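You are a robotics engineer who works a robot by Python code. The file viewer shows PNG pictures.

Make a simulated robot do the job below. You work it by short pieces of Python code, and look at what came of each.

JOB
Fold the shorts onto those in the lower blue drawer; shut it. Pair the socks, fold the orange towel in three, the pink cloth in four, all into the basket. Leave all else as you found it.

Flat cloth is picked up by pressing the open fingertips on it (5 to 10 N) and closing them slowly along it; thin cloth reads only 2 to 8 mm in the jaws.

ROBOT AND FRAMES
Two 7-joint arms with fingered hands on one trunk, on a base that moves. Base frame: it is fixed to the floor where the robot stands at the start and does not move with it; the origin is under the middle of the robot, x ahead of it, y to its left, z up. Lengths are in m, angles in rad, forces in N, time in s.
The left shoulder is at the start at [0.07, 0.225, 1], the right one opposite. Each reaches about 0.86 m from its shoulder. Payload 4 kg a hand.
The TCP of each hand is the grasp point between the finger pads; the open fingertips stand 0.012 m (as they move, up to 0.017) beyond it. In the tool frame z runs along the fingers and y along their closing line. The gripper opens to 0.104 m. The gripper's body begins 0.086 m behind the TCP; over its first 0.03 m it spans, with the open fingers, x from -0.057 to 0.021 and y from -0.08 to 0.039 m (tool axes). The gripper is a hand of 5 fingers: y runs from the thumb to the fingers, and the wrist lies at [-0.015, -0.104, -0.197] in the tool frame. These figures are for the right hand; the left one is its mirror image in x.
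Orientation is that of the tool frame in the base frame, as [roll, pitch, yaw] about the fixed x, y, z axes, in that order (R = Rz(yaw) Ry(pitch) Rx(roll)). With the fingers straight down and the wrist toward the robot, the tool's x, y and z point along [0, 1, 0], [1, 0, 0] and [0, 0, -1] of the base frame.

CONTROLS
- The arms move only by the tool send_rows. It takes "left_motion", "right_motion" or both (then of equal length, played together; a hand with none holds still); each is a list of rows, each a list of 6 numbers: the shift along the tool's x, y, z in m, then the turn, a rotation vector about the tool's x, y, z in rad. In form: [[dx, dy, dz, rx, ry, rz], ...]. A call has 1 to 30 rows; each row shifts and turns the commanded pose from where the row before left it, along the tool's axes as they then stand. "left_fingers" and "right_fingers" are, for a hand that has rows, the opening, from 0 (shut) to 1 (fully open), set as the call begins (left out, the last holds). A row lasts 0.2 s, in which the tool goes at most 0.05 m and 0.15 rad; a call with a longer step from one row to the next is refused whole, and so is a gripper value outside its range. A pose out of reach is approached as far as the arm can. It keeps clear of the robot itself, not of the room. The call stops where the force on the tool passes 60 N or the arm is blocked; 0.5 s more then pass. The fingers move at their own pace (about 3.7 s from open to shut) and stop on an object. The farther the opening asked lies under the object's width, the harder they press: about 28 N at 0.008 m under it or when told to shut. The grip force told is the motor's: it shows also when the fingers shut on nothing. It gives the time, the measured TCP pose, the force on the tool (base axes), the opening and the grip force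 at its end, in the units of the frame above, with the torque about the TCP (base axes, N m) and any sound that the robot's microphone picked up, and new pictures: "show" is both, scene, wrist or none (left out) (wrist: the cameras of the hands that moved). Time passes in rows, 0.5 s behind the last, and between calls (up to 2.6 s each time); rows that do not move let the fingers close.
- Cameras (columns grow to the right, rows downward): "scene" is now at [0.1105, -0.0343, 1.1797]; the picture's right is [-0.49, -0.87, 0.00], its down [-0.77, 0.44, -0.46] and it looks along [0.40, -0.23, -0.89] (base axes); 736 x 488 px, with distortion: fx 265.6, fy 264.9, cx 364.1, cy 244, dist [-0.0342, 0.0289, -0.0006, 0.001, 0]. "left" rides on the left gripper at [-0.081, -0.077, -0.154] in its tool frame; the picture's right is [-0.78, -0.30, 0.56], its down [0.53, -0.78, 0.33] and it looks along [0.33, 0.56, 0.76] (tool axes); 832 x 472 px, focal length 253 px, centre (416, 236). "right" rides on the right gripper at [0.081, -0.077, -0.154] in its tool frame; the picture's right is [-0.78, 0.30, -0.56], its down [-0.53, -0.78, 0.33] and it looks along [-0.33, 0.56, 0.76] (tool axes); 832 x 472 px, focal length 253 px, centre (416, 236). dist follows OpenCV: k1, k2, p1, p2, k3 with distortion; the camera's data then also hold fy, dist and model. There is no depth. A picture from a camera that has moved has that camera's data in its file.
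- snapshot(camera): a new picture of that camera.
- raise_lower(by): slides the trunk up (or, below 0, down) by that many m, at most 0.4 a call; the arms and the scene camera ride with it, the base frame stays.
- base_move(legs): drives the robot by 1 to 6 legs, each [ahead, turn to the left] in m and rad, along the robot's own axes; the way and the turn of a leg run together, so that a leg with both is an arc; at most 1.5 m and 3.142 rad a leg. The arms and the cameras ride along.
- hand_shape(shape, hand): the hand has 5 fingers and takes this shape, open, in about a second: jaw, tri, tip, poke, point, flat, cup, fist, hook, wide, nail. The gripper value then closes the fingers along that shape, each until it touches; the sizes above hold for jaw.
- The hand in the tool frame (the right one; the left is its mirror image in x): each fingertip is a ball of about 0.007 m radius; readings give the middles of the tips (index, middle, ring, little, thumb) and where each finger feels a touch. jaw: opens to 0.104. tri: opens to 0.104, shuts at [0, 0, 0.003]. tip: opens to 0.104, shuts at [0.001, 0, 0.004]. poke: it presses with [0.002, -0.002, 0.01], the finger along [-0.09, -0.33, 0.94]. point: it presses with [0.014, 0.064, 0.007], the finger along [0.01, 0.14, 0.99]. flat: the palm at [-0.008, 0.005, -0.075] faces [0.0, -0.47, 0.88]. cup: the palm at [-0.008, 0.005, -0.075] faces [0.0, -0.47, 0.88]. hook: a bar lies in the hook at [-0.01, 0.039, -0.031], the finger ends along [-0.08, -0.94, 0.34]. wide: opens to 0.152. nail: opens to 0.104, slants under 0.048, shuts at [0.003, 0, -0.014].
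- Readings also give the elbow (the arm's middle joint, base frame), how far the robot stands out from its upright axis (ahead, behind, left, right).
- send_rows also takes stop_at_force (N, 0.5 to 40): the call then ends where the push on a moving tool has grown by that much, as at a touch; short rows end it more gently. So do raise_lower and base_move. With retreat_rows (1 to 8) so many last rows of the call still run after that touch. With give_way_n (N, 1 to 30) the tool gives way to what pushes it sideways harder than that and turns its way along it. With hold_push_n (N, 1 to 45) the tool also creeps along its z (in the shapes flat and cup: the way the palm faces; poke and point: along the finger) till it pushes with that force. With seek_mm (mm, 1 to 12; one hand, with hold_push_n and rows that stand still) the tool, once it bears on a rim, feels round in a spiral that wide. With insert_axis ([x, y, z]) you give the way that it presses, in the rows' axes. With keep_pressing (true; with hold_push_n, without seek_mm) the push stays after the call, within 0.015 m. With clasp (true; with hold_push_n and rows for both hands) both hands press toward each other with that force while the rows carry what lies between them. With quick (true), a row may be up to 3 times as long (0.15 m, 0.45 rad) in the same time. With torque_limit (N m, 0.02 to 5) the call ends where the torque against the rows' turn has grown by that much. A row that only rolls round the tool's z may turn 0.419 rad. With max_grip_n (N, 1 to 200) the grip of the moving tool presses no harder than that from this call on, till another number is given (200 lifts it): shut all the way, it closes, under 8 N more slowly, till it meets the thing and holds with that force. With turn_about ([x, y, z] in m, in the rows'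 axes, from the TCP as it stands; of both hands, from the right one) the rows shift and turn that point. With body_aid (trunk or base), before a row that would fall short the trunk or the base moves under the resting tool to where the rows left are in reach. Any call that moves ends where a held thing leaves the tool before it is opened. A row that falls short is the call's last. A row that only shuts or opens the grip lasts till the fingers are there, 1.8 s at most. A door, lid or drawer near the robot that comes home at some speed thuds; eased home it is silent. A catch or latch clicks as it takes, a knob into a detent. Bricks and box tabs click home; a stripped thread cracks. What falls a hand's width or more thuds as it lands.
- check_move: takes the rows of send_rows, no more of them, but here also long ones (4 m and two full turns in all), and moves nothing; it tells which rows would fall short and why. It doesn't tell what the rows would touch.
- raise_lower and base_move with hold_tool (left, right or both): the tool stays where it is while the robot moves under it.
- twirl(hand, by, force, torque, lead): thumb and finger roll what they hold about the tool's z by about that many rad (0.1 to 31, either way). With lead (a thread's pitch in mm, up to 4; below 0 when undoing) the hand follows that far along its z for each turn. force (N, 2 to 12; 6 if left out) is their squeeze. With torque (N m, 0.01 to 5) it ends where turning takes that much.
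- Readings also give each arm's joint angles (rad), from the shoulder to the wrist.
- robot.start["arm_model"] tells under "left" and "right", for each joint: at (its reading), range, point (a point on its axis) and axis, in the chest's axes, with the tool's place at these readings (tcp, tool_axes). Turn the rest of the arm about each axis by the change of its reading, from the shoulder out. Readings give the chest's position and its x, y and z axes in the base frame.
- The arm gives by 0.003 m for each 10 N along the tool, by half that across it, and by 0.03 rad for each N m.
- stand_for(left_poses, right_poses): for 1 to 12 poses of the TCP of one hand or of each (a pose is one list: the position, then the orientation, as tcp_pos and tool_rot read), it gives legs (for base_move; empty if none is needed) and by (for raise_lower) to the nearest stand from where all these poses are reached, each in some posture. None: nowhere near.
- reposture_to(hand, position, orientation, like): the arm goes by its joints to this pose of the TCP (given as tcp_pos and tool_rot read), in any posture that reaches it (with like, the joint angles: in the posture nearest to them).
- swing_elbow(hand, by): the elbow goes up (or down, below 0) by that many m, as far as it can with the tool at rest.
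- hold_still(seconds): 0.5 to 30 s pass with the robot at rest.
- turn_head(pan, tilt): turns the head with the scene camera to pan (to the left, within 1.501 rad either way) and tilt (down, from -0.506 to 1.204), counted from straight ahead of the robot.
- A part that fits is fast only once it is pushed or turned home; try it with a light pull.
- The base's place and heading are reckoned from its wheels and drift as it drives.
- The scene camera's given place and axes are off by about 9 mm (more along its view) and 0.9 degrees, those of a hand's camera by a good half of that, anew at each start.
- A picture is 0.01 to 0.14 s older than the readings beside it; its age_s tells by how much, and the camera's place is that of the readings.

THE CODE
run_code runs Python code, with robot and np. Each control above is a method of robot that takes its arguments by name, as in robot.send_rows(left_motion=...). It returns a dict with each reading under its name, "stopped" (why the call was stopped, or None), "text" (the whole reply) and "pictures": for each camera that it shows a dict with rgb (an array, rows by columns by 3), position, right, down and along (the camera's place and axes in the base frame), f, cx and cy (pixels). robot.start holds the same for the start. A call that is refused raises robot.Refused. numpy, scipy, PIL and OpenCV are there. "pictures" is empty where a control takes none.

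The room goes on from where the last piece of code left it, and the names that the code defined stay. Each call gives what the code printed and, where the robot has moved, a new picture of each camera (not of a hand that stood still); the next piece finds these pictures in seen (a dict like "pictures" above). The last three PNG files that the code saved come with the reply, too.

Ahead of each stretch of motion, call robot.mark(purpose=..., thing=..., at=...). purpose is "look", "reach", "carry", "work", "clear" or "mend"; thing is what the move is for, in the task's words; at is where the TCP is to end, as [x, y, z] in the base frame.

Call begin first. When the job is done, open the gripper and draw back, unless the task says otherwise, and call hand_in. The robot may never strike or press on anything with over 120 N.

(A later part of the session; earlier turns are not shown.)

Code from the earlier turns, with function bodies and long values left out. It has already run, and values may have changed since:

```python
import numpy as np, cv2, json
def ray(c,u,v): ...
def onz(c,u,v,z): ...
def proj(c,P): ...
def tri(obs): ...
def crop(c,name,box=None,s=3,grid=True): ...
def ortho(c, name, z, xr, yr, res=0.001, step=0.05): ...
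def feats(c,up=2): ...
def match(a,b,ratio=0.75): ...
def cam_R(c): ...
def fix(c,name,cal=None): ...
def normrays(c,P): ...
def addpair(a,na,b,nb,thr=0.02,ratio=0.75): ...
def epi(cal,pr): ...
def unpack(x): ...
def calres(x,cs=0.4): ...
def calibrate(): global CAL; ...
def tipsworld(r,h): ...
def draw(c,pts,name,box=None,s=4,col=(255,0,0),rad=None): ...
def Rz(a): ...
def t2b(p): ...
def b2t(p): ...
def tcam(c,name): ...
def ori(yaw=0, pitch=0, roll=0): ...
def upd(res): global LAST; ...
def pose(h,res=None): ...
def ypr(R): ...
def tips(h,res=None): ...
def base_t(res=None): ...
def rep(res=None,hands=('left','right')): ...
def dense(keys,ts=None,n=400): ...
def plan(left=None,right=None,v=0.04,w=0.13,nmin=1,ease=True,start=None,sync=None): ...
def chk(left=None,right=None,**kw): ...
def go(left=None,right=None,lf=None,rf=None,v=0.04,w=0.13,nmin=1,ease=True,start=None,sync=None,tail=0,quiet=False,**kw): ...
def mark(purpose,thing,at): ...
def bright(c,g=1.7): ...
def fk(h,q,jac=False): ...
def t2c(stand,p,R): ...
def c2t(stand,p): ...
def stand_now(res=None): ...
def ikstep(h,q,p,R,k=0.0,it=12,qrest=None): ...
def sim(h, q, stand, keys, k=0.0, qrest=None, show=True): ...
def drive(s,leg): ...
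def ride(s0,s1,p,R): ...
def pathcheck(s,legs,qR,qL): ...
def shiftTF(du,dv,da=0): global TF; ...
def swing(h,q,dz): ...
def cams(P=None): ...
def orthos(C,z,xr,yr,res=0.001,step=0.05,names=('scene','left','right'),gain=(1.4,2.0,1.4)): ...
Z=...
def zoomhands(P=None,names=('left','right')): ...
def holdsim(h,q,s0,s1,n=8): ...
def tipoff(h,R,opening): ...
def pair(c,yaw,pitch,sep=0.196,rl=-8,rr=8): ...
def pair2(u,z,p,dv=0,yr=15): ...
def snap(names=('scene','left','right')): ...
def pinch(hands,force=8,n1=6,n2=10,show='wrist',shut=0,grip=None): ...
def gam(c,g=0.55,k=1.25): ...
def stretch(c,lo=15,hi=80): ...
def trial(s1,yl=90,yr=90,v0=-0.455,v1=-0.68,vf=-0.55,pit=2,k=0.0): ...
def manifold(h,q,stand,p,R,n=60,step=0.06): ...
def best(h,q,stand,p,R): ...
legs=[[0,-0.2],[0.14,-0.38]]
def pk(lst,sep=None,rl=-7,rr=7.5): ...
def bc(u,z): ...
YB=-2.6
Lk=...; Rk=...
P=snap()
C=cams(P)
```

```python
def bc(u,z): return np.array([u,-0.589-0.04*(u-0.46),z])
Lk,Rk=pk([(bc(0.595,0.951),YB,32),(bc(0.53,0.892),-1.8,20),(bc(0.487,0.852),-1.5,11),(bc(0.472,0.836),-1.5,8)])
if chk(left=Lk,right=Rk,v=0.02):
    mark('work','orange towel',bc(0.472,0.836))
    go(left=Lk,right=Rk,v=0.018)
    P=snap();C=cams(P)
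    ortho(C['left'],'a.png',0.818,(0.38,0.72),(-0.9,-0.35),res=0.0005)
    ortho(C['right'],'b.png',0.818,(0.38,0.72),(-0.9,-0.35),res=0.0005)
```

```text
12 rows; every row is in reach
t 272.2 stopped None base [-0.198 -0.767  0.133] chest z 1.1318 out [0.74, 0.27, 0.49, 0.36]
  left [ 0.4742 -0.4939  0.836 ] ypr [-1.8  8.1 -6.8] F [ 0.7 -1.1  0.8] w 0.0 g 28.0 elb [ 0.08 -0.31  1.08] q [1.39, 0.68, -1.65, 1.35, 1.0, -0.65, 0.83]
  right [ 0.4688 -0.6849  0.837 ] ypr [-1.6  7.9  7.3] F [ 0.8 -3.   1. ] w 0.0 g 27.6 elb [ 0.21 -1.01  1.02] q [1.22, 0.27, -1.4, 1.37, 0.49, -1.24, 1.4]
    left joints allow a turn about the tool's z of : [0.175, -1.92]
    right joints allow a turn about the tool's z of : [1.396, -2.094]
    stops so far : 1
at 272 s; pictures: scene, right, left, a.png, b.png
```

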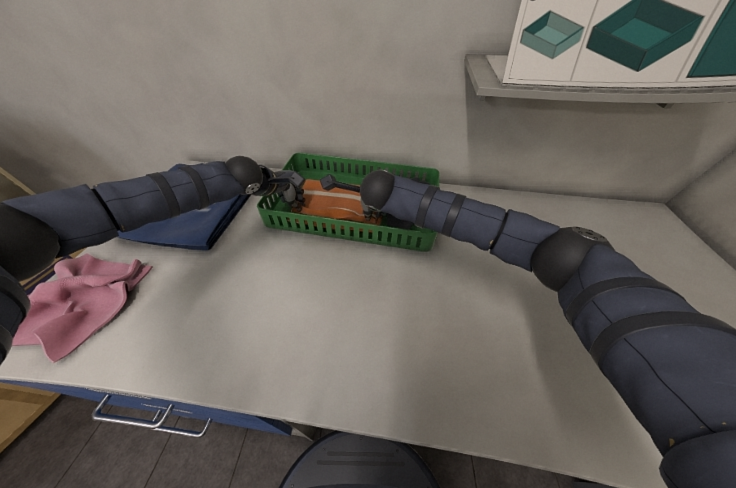

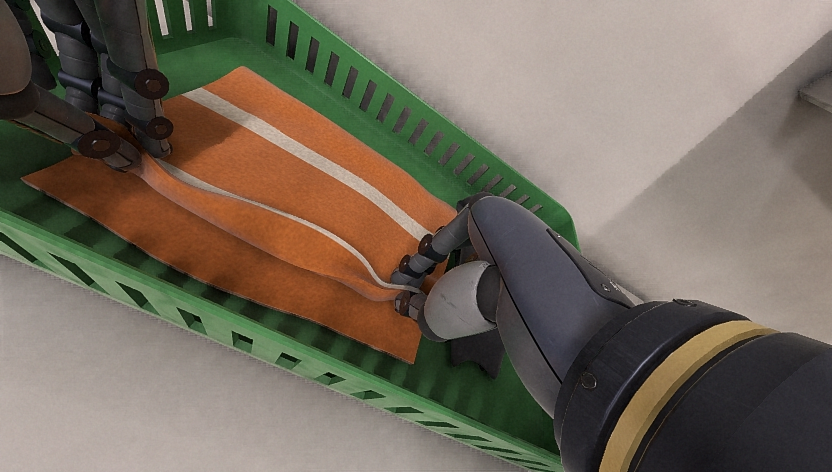

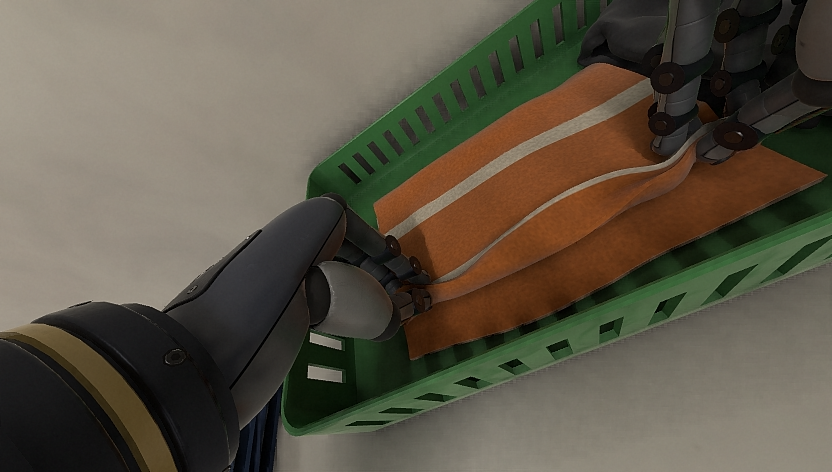

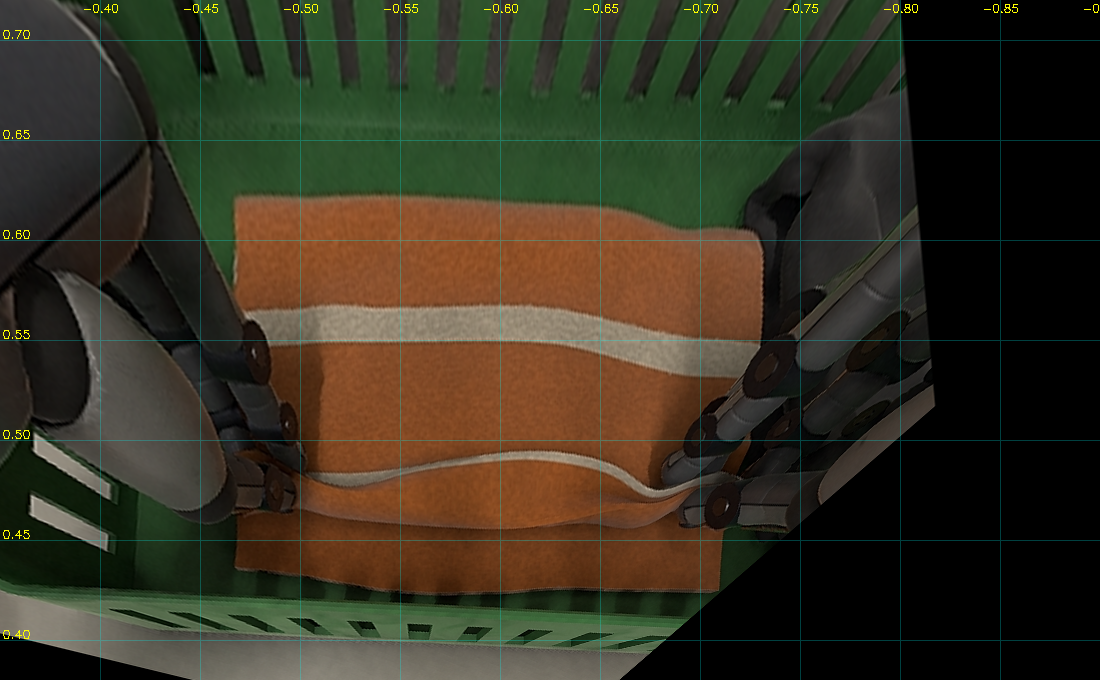

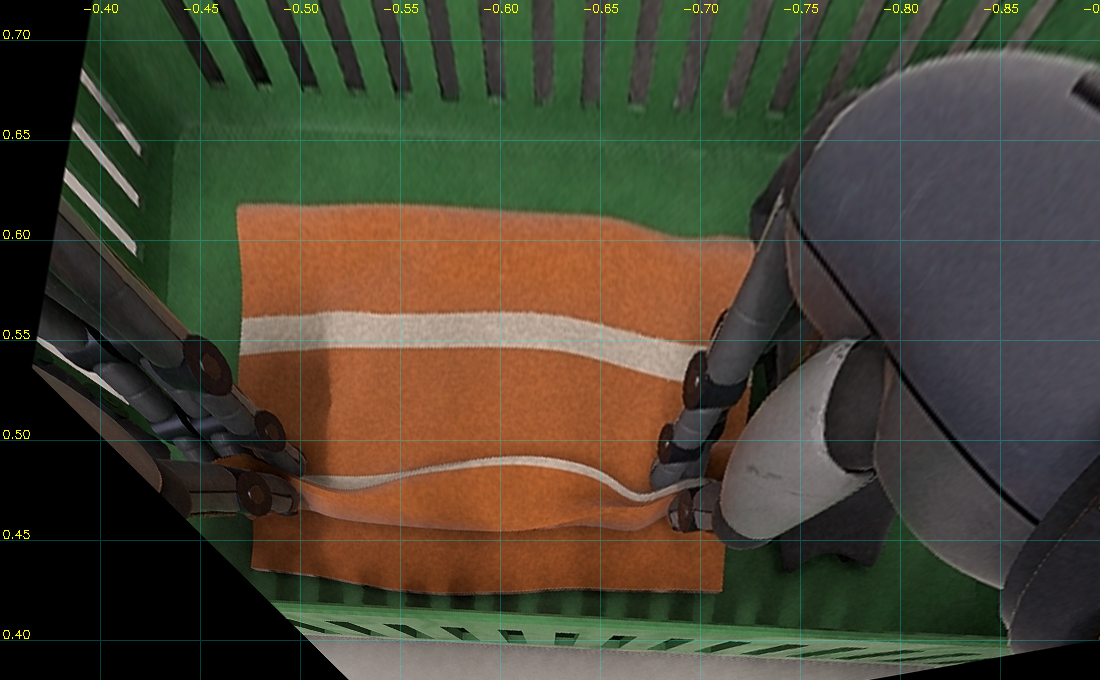

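```python
Lk,Rk=pk([(bc(0.460,0.833),-1.5,5)])
mark('work','orange towel',bc(0.46,0.833))
go(left=Lk,right=Rk,v=0.008,quiet=True)
mark('clear','orange towel',bc(0.46,0.833))
upd(robot.send_rows(left_motion=Z*4,right_motion=Z*4,left_fingers=0.25,right_fingers=0.25,show='wrist'));rep();zoomhands()
```

```text
t 275.6 stopped None base [-0.198 -0.767  0.133] chest z 1.1318 out [0.75, 0.27, 0.49, 0.36]
  left [ 0.4626 -0.4941  0.8328] ypr [-1.4  5.  -7.3] F [ 1.8 -1.1  1. ] w 0.0285 g 0.0 elb [ 0.08 -0.31  1.08] q [1.4, 0.69, -1.65, 1.37, 1.06, -0.7, 0.81]
  right [ 0.4578 -0.6842  0.8328] ypr [-1.5  5.3  7.4] F [-0.4 -1.1  0. ] w 0.0205 g 1.5 elb [ 0.21 -1.01  1.02] q [1.21, 0.27, -1.39, 1.39, 0.52, -1.26, 1.4]
    left_mean force : [1.54, -1.47, 1.33]
    right_mean force : [-0.48, -0.95, 0.04]
    left joints allow a turn about the tool's z of : [0.175, -1.92]
    right joints allow a turn about the tool's z of : [1.396, -2.094]
    stops so far : 1
at 276 s; pictures: scene, right, left, z.png
```

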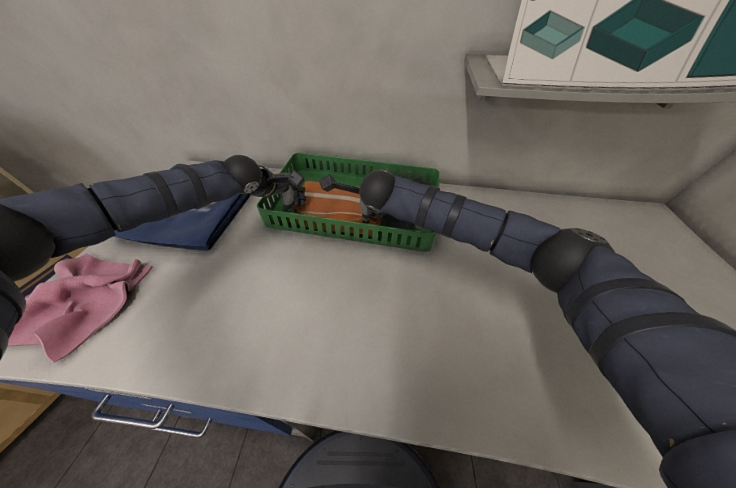

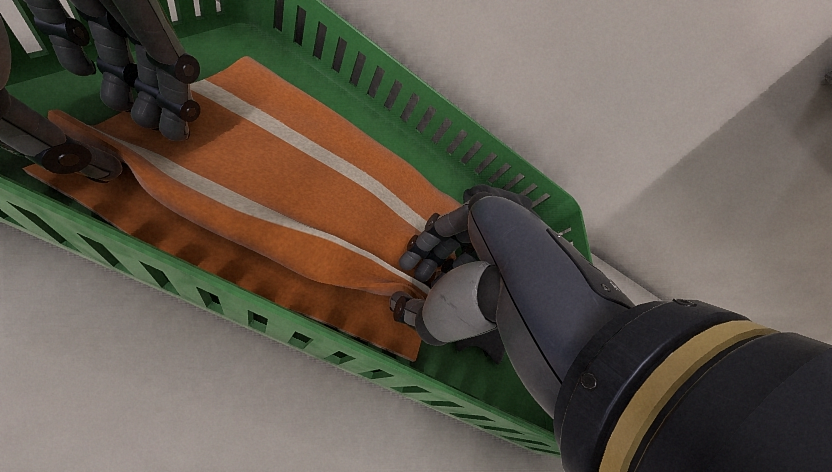

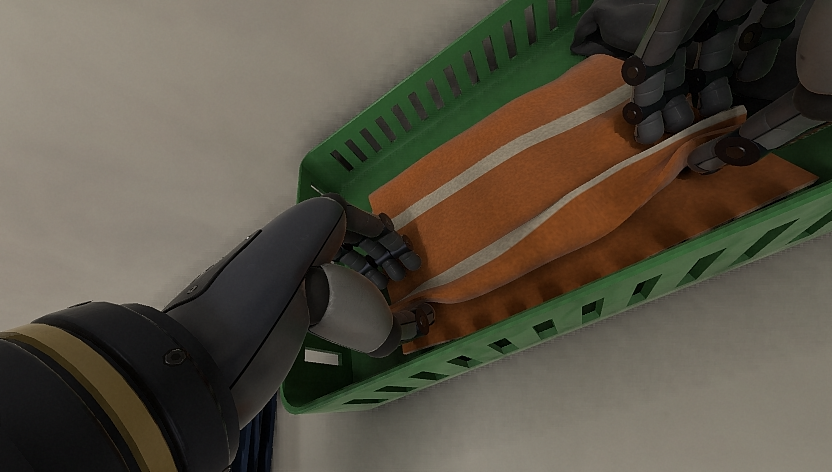

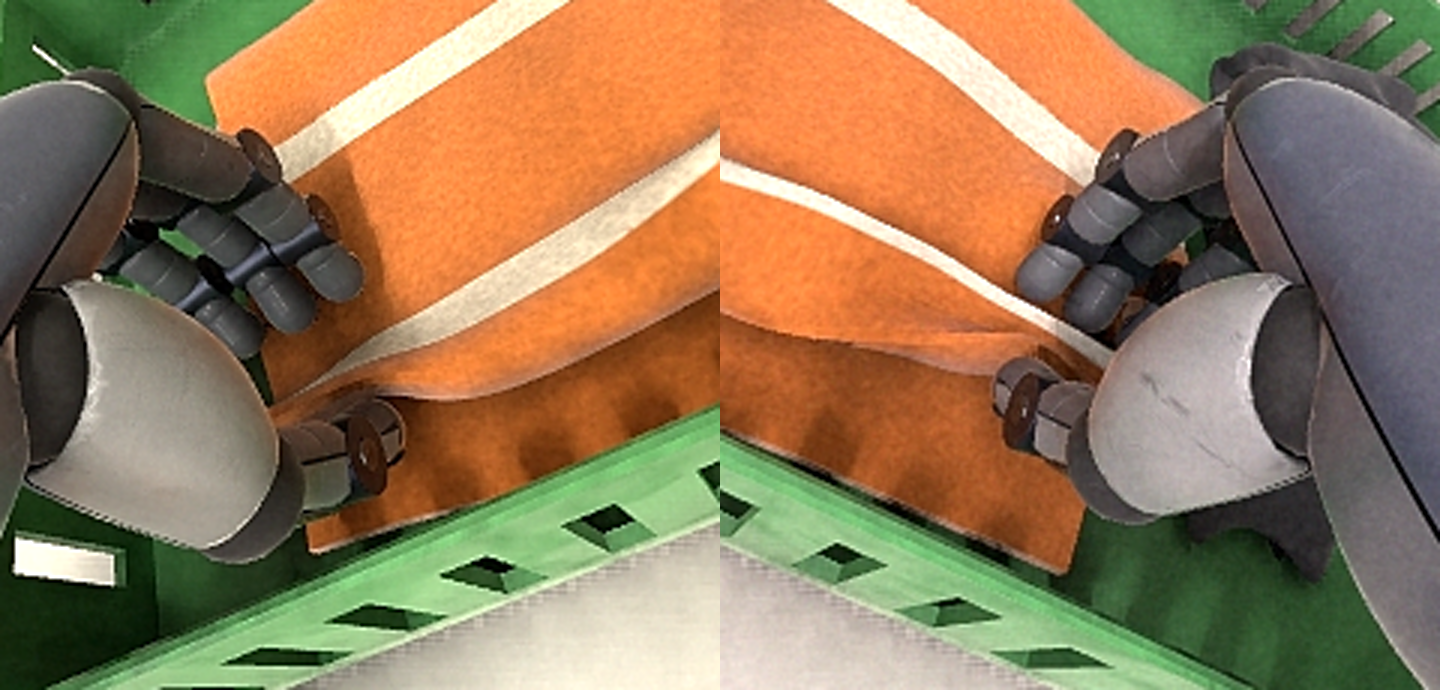

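```python
Lk,Rk=pk([(bc(0.453,0.843),-1.5,2),(bc(0.446,0.865),-1.5,0),(bc(0.43,0.91),-1.5,4),(bc(0.40,0.95),-1.5,10)])
mark('clear','orange towel',bc(0.40,0.95))
go(left=Lk,right=Rk,v=0.018)
P=snap();C=cams(P)
ortho(C['left'],'a.png',0.818,(0.38,0.72),(-0.9,-0.35),res=0.0005)
ortho(C['right'],'b.png',0.818,(0.38,0.72),(-0.9,-0.35),res=0.0005)
```

```text
t 278.4 stopped None base [-0.198 -0.767  0.133] chest z 1.134 out [0.69, 0.27, 0.54, 0.38]
  left [ 0.4031 -0.4913  0.95  ] ypr [-1.6 10.2 -6.9] F [-0.6  0.6 -0.6] w 0.0285 g 0.1 elb [ 0.02 -0.26  1.13] q [1.58, 0.91, -1.62, 1.78, 1.01, -0.87, 0.96]
  right [ 0.3978 -0.6824  0.9496] ypr [-1.6  9.8  7.7] F [ 0.7 -1.5 -0.2] w 0.025 g 0.1 elb [ 0.22 -1.02  1.07] q [1.34, 0.32, -1.33, 1.74, 0.57, -1.57, 1.49]
    left joints allow a turn about the tool's z of : [3.142, -2.618]
    right joints allow a turn about the tool's z of : [1.92, -3.665]
    stops so far : 1
at 278 s; pictures: scene, right, left, a.png, b.png
```

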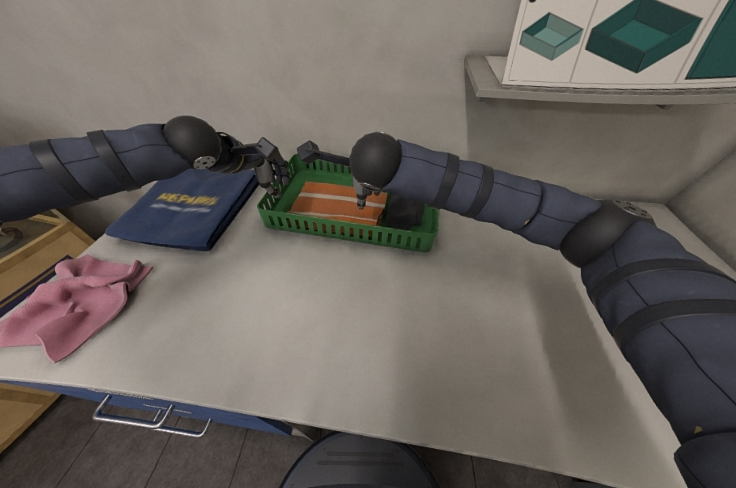

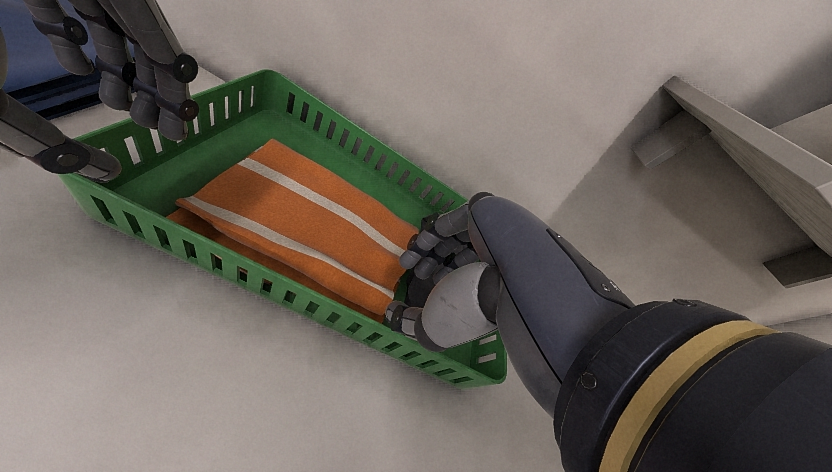

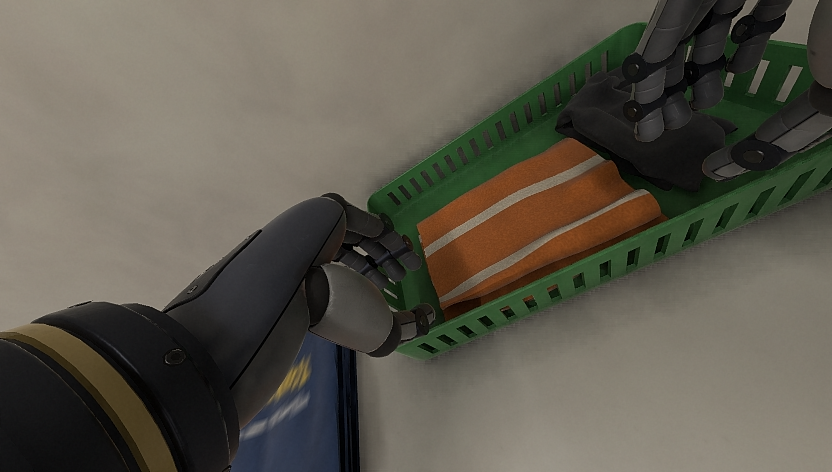

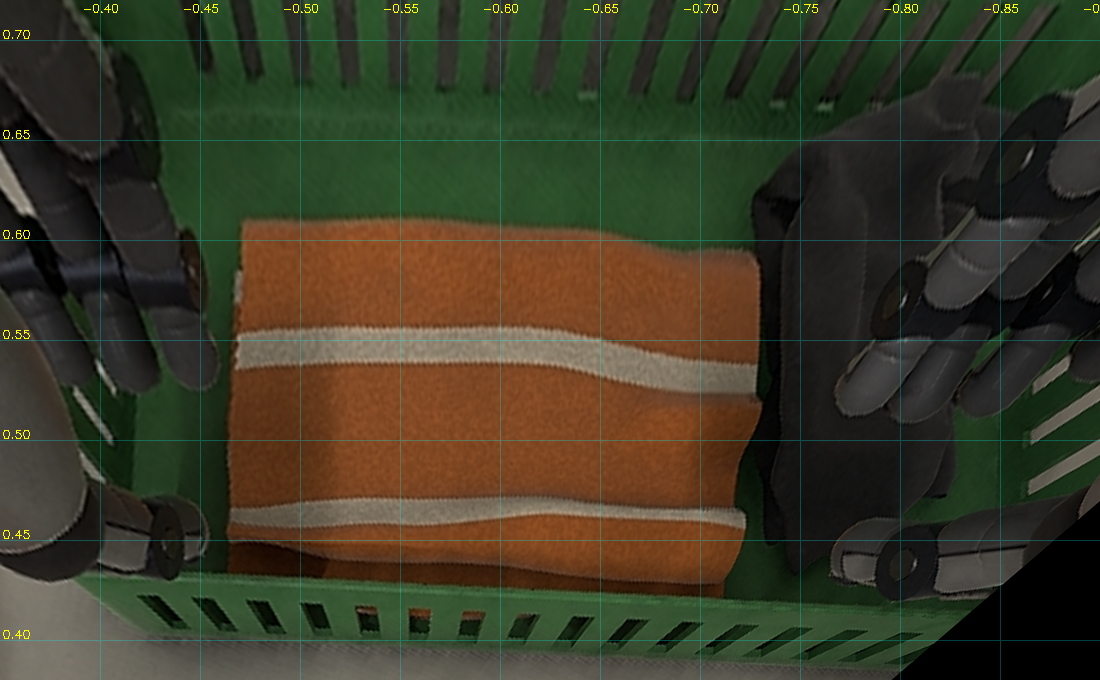

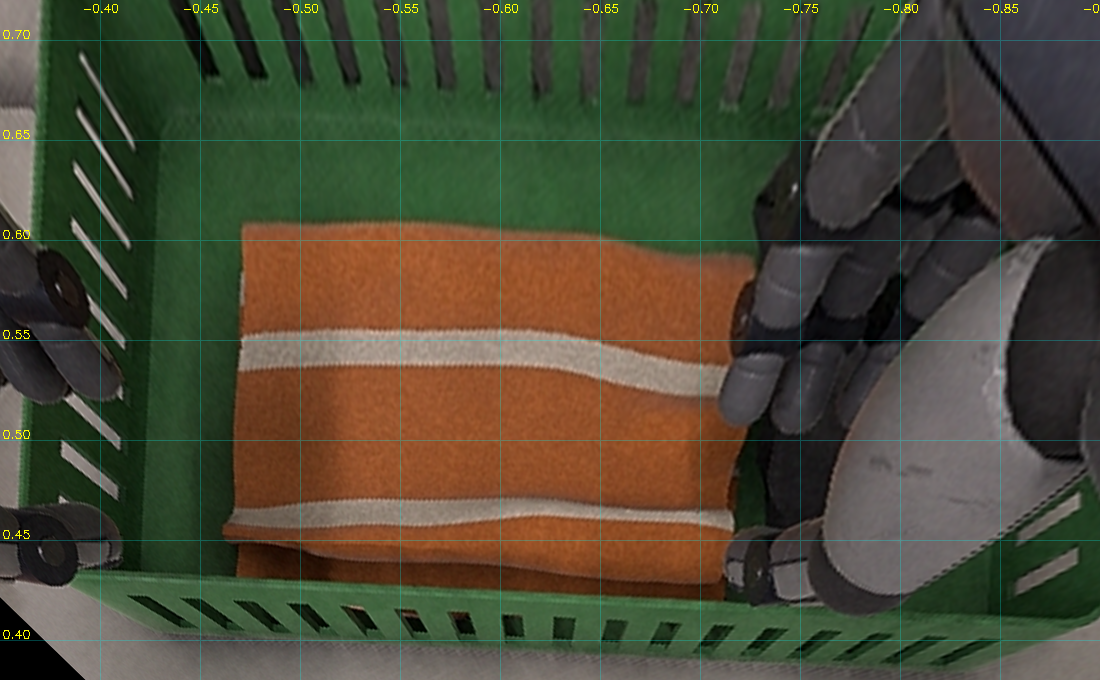

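```python
crop(dict(C['left'],rgb=np.clip(C['left']['rgb']*1.9,0,255).astype(np.uint8)),'a.png',(400,120,700,340),5)
crop(dict(C['right'],rgb=np.clip(C['right']['rgb']*1.4,0,255).astype(np.uint8)),'b.png',(140,120,440,340),5)
crop(dict(C['scene'],rgb=np.clip(C['scene']['rgb']*1.5,0,255).astype(np.uint8)),'c.png',(270,165,420,245),9)
```

```text
at 278 s; pictures: a.png, b.png, c.png
```

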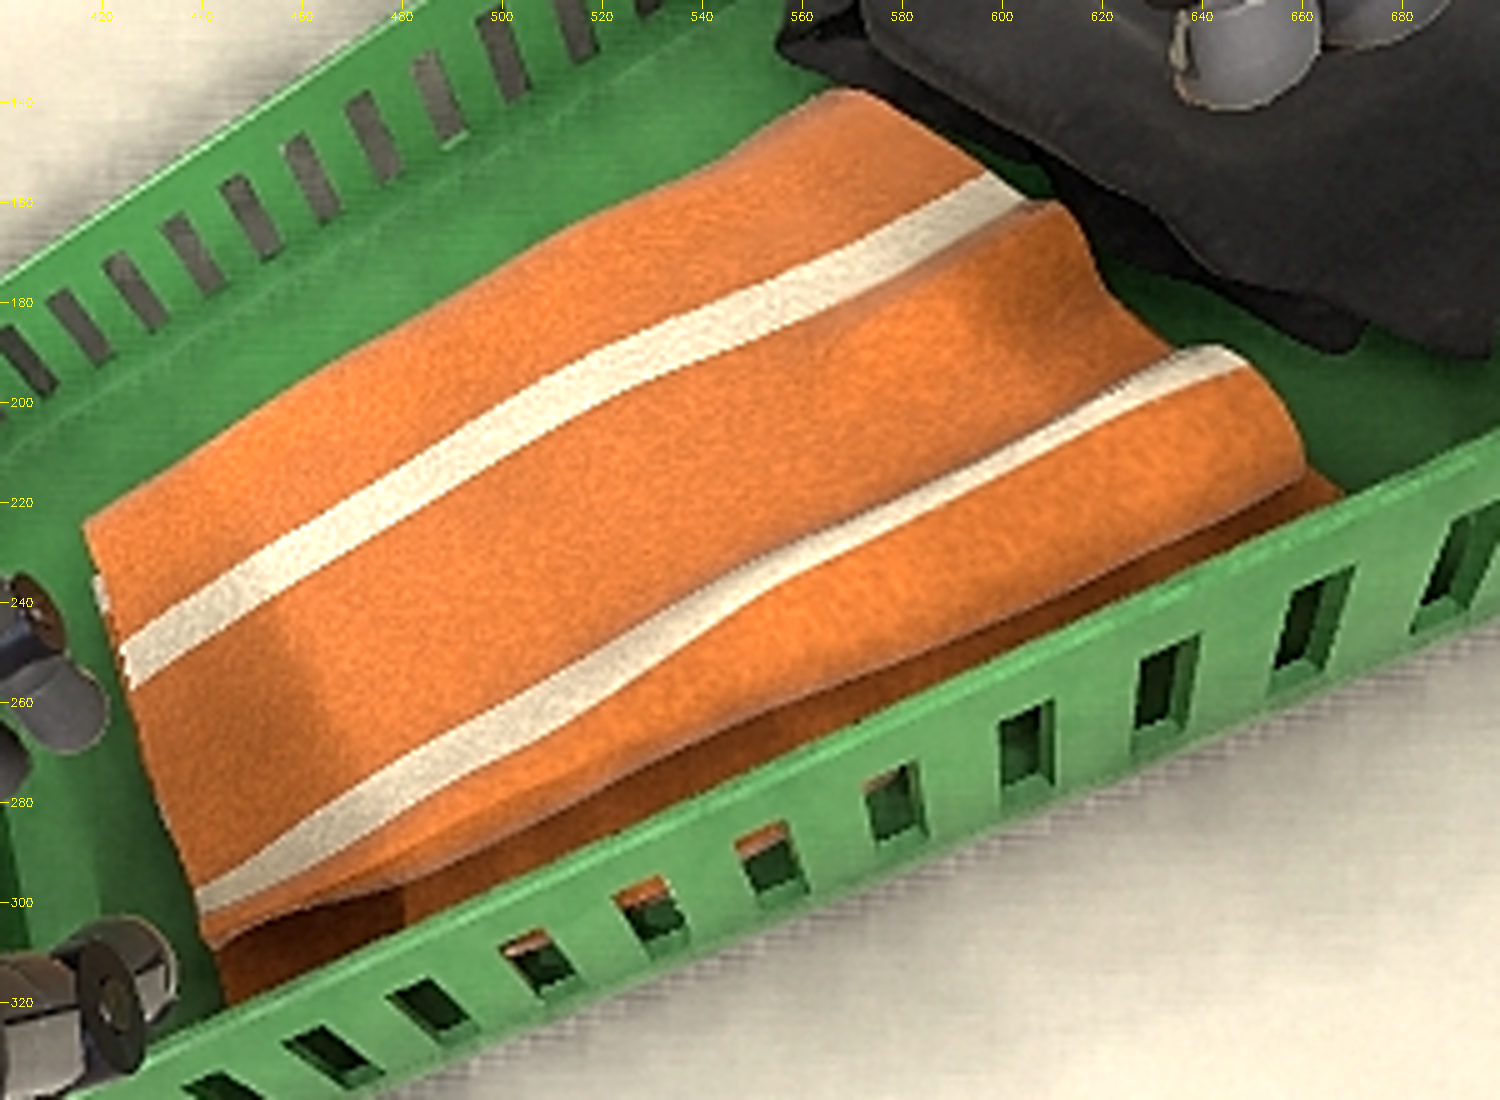

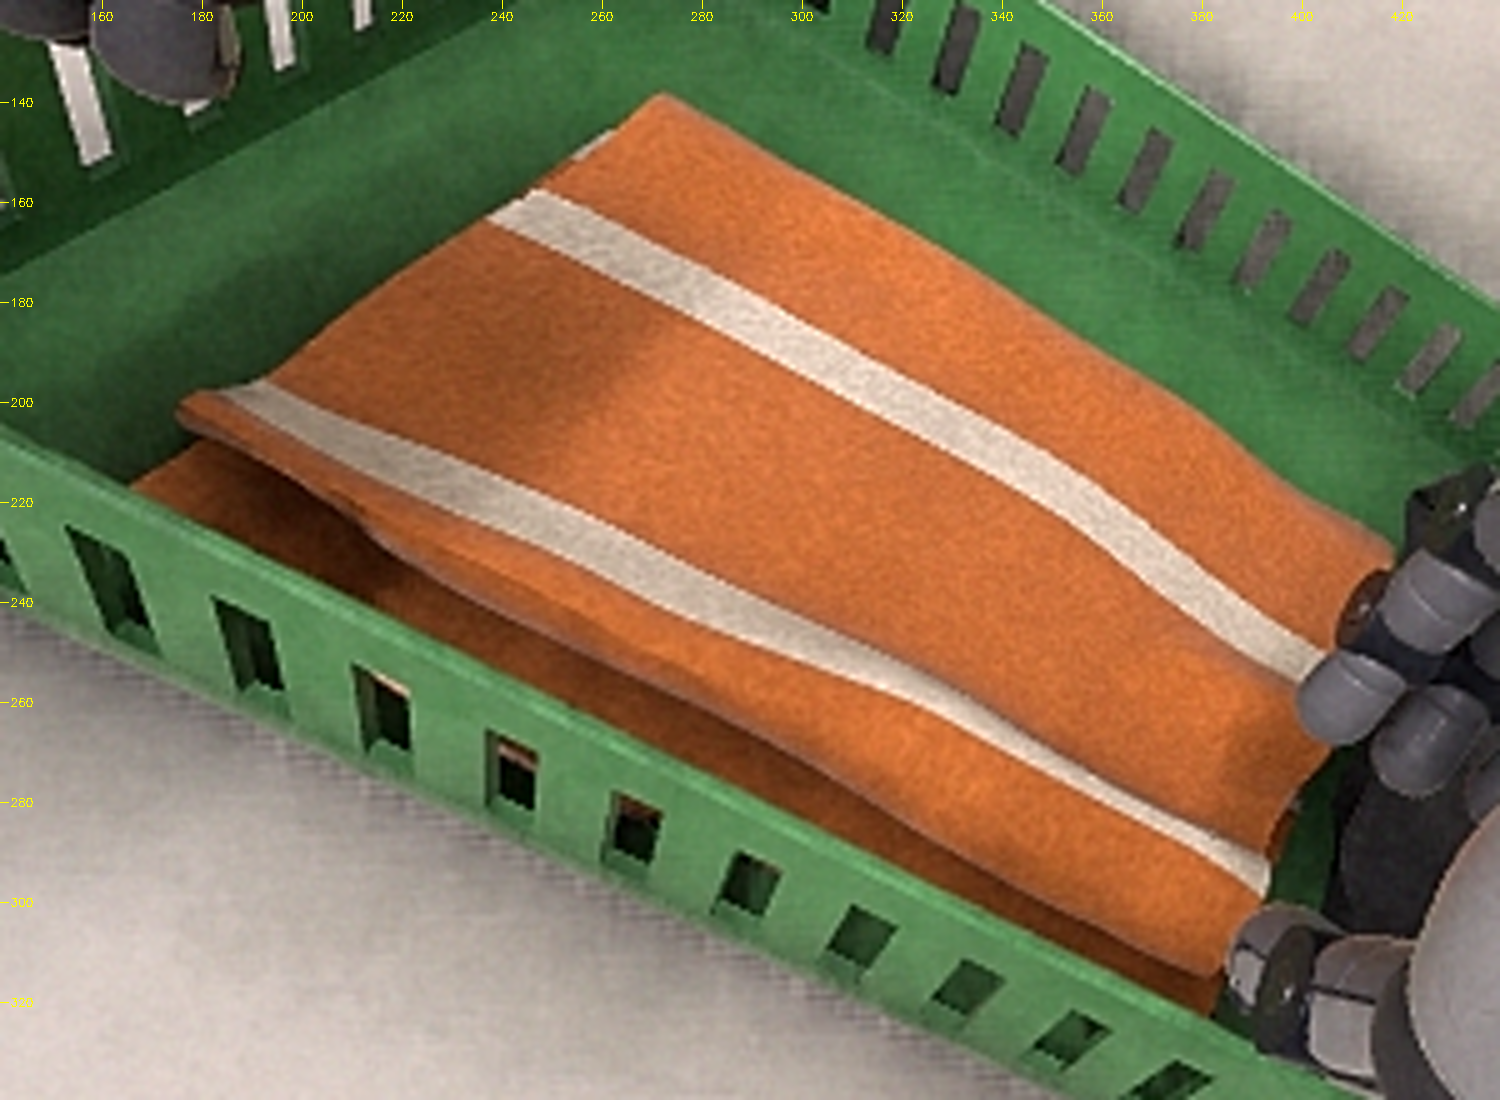

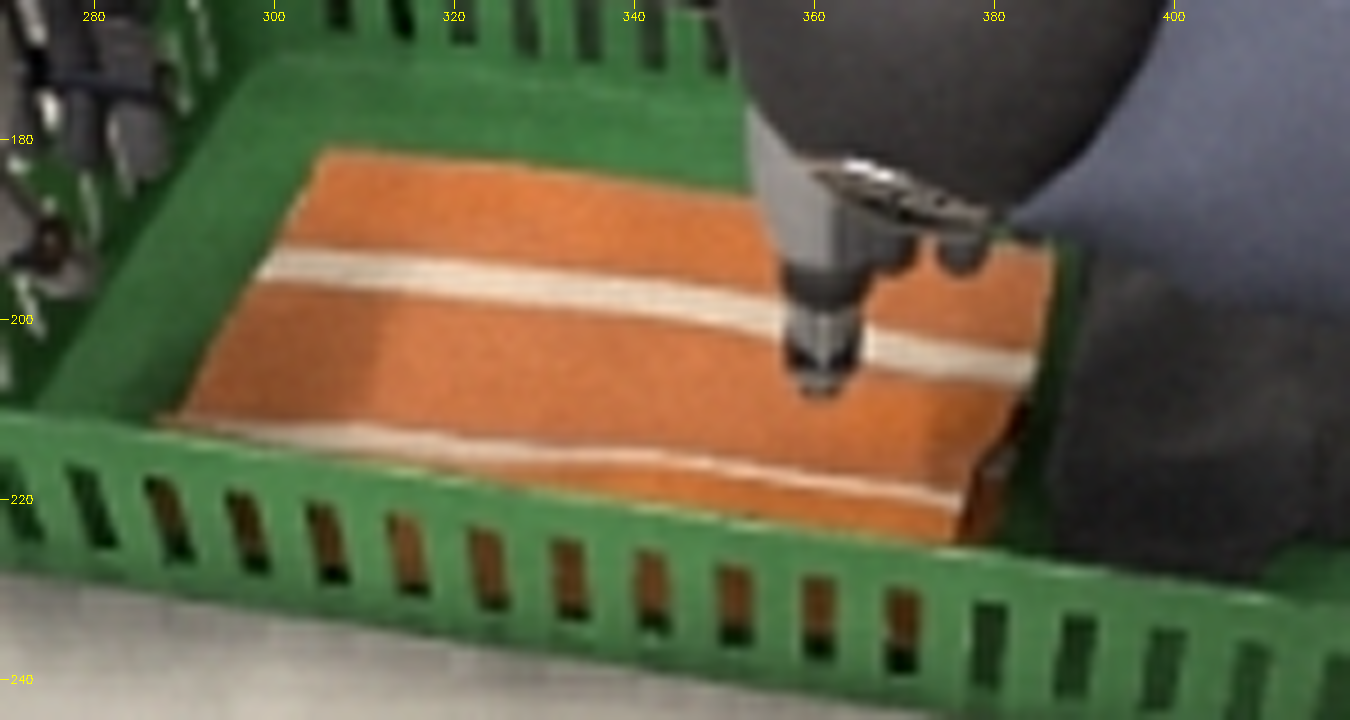

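```python
Lk=[((0.29,-0.38,0.95),ori(5,6,-5)),((0.15,-0.235,0.92),ori(8,2,-3))]
Rk=[((0.33,-0.74,0.95),ori(2,7,6)),((0.25,-0.80,0.93),ori(6,4,4))]
if chk(left=Lk,right=Rk):
    mark('reach','pink cloth',[0.13,-0.18,0.82])
    go(left=Lk,right=Rk,lf=0.8,rf=0.5)
    P=snap();C=cams(P)
    ortho(dict(C['left'],rgb=np.clip(C['left']['rgb']*1.5,0,255).astype(np.uint8)),'a.png',0.806,(-0.03,0.33),(-0.3,0.06),res=0.0004)
    ortho(dict(C['scene'],rgb=np.clip(C['scene']['rgb']*1.4,0,255).astype(np.uint8)),'b.png',0.806,(-0.03,0.33),(-0.3,0.06),res=0.0004)
```

```text
11 rows; every row is in reach
t 281.0 stopped None base [-0.198 -0.767  0.133] chest z 1.1286 out [0.5, 0.27, 0.6, 0.5]
  left [ 0.1484 -0.2359  0.9211] ypr [ 8.2  1.9 -3. ] F [ 2.2 -2.2  0. ] w 0.082 g 0.0 elb [-0.28 -0.22  1.13] q [1.54, 1.86, -1.6, 2.07, 1.42, -0.85, 0.29]
  right [ 0.2496 -0.8002  0.9301] ypr [6.2 4.2 3.8] F [-0.9 -1.1 -0.2] w 0.0505 g 0.1 elb [ 0.18 -1.14  1.06] q [1.27, 0.71, -1.31, 2.39, 0.73, -1.74, 1.55]
    left joints allow a turn about the tool's z of : [3.316, -2.618]
    right joints allow a turn about the tool's z of : [1.222, -4.538]
    stops so far : 1
at 281 s; pictures: scene, right, left, a.png, b.png
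```

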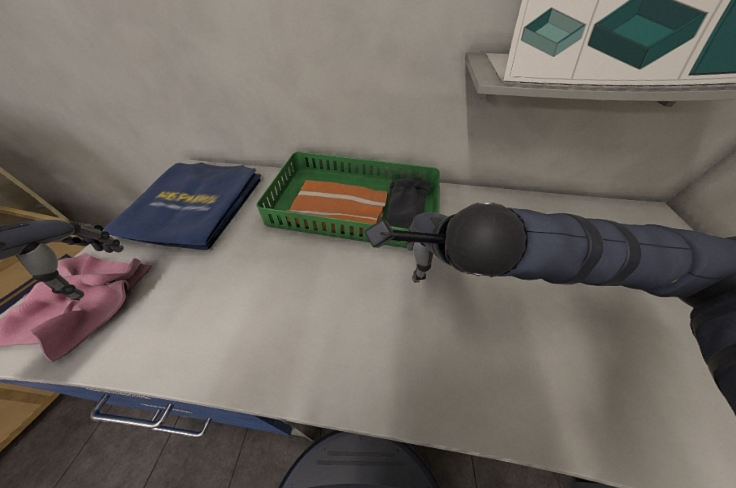

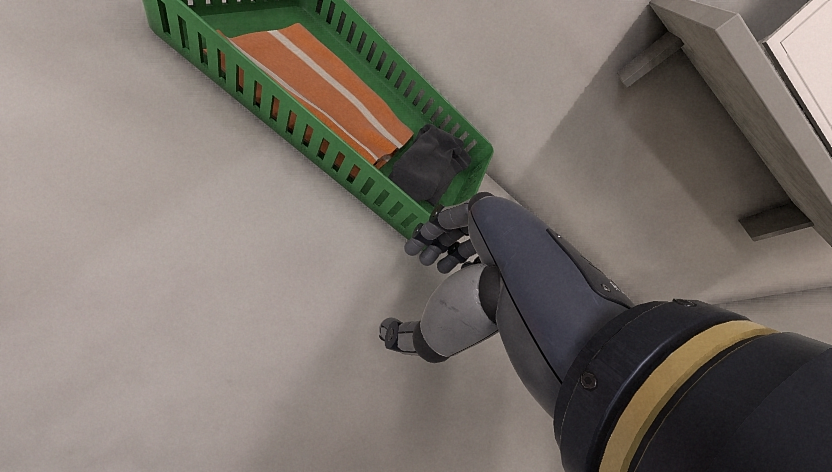

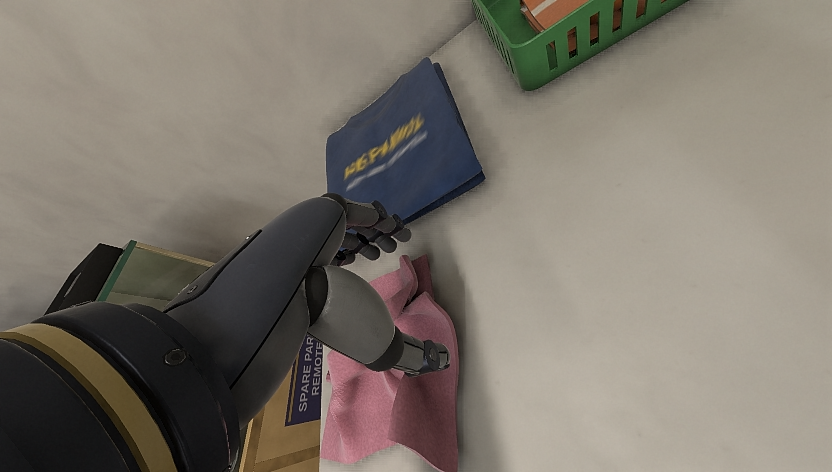

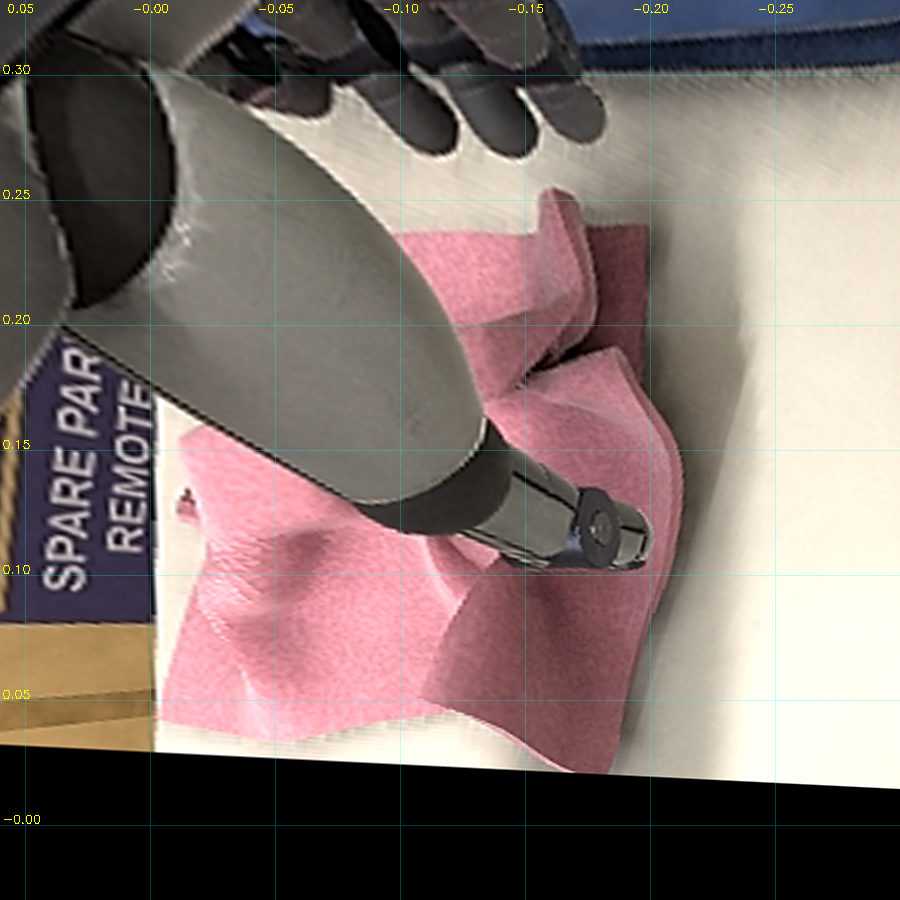

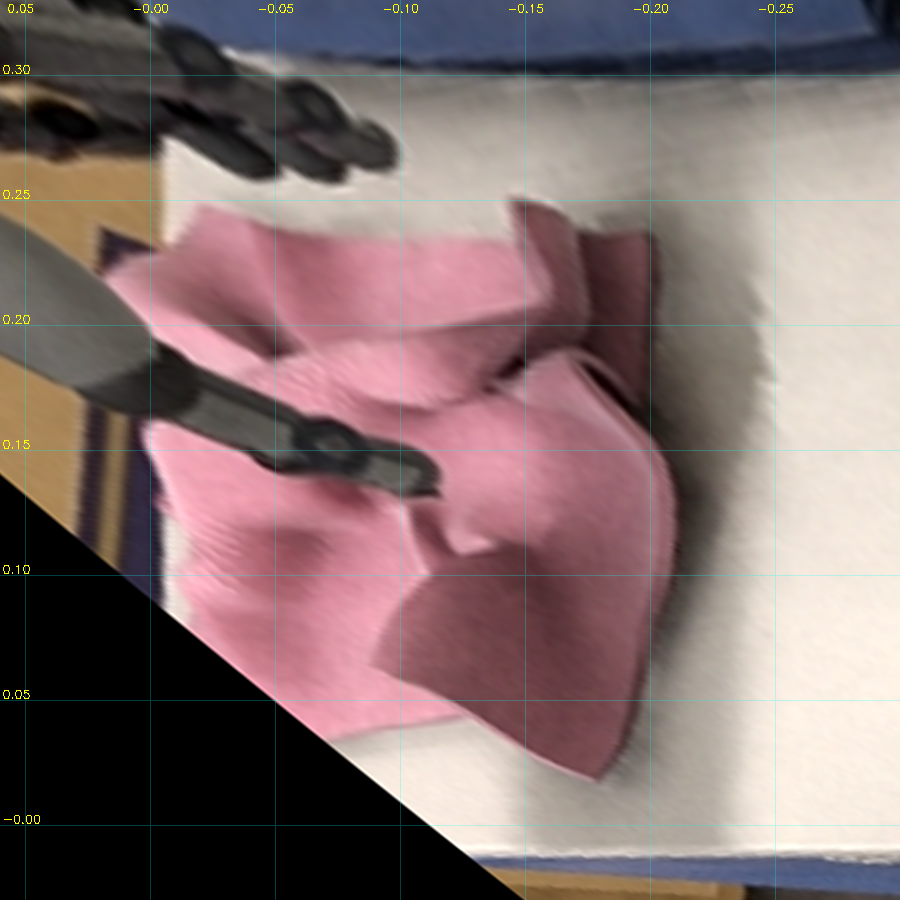

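```python
RL=ori(-6,1.5,0)
Lk=[((0.103,-0.182,0.87),RL),((0.098,-0.176,0.826),RL)]
Rk=[((0.26,-0.89,0.925),ori(9,3,4)),((0.262,-0.91,0.92),ori(10,3,4))]
drag=[((0.125,-0.33,0.816),RL),((0.16,-0.52,0.816),RL),((0.178,-0.66,0.816),RL)]
if chk(left=Lk+drag,right=Rk+[Rk[-1]]*3):
    mark('reach','pink cloth',[0.098,-0.176,0.82])
    go(left=Lk,right=Rk,lf=0.72)
    mark('work','pink cloth',[0.178,-0.66,0.816])
    upd(robot.send_rows(left_motion=Z*6,hold_push_n=5,show='wrist'));rep(hands=['left']);print(np.round(tips('left'),3))
```

```text
18 rows; every row is in reach
t 282.4 stopped None base [-0.198 -0.767  0.133] chest z 1.1325 out [0.5, 0.27, 0.64, 0.59]
  left [ 0.0974 -0.1764  0.8266] ypr [-5.9  1.5  0. ] F [-0.4 -0.3  0. ] w 0.076 g 0.1 elb [-0.29 -0.23  1.12] q [1.59, 1.91, -1.93, 1.82, 1.81, -0.62, -0.52]
  right [ 0.2619 -0.9106  0.9196] ypr [10.1  2.8  4.2] F [-1.   0.3 -0.6] w 0.0505 g 0.0 elb [ 0.07 -1.26  1.08] q [1.18, 1.19, -1.24, 2.45, 0.83, -1.34, 1.25]
    left joints allow a turn about the tool's z of : [2.793, -0.175]
    right joints allow a turn about the tool's z of : [1.571, -4.189]
    stops so far : 1
t 283.7 stopped None base [-0.198 -0.767  0.133] chest z 1.1325 out [0.5, 0.27, 0.64, 0.59]
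  left [ 0.0982 -0.1754  0.8174] ypr [-5.9  1.4  0. ] F [-0.6 -0.   1.5] w 0.076 g 0.1 elb [-0.29 -0.23  1.12] q [1.59, 1.9, -1.96, 1.8, 1.82, -0.59, -0.54]
    left_mean force : [-0.48, -0.77, 0.51]
    right_mean force : [-0.96, 0.22, -0.65]
    left joints allow a turn about the tool's z of : [2.793, -0.175]
    stops so far : 1
[[ 0.141 -0.186  0.815]
 [ 0.143 -0.17   0.815]
 [ 0.146 -0.153  0.818]
 [ 0.146 -0.138  0.832]
 [ 0.053 -0.171  0.814]]
at 284 s; pictures: scene, right, left
```

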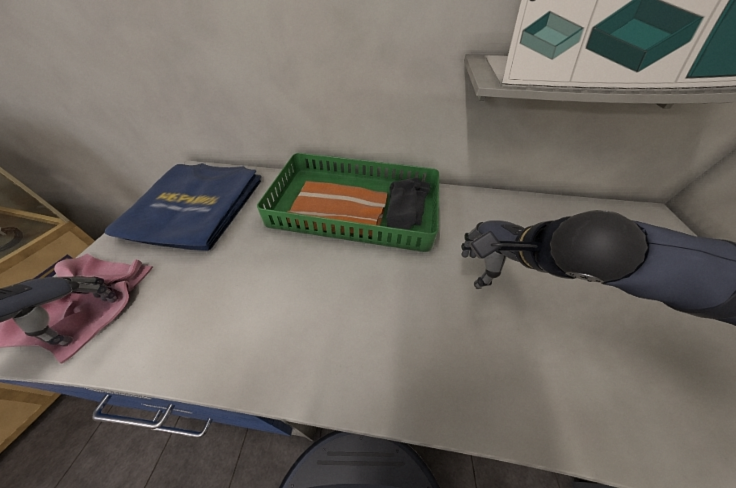

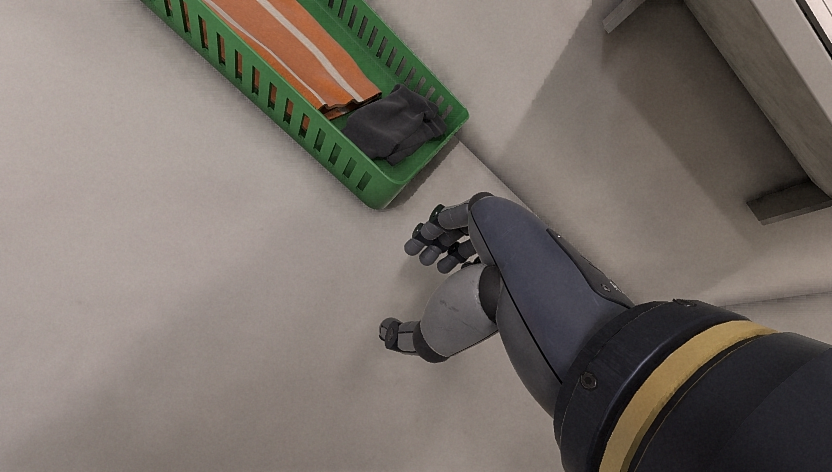

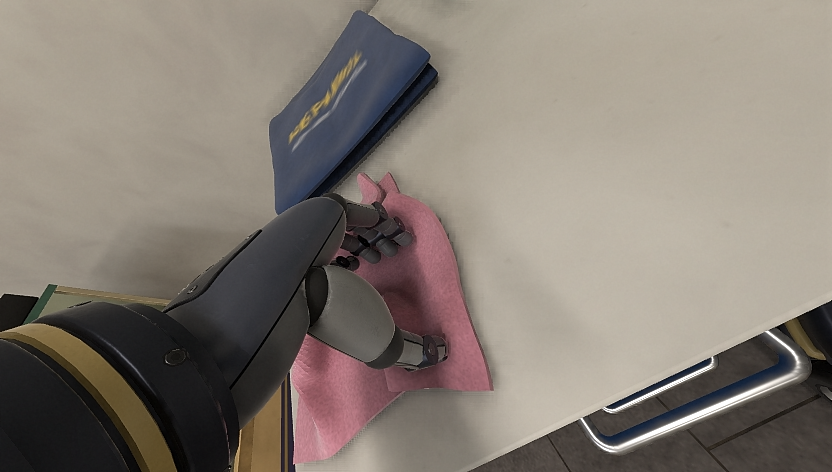

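```python
upd(robot.send_rows(left_motion=Z*2,hold_push_n=5))
z=pose('left')[0][2]
drag=[((0.12,-0.33,z),RL),((0.155,-0.52,z),RL),((0.175,-0.66,z),RL)]
go(left=drag,v=0.028,hold_push_n=5)
P=snap();C=cams(P)
ortho(dict(C['scene'],rgb=np.clip(C['scene']['rgb']*1.4,0,255).astype(np.uint8)),'a.png',0.806,(-0.03,0.42),(-0.8,-0.3),res=0.0005)
```

```text
t 288.9 stopped None base [-0.198 -0.767  0.133] chest z 1.1325 out [0.5, 0.27, 0.47, 0.59]
  left [ 0.1735 -0.6602  0.8143] ypr [-5.9  1.3  0.1] F [-0.9  1.6  3.3] w 0.056 g 0.4 elb [ 0.09 -0.33  1.05] q [1.29, 0.6, -1.81, 2.38, 0.45, -1.5, 1.64]
    left joints allow a turn about the tool's z of : [1.222, -1.222]
    stops so far : 1
at 289 s; pictures: scene, left, a.png
```

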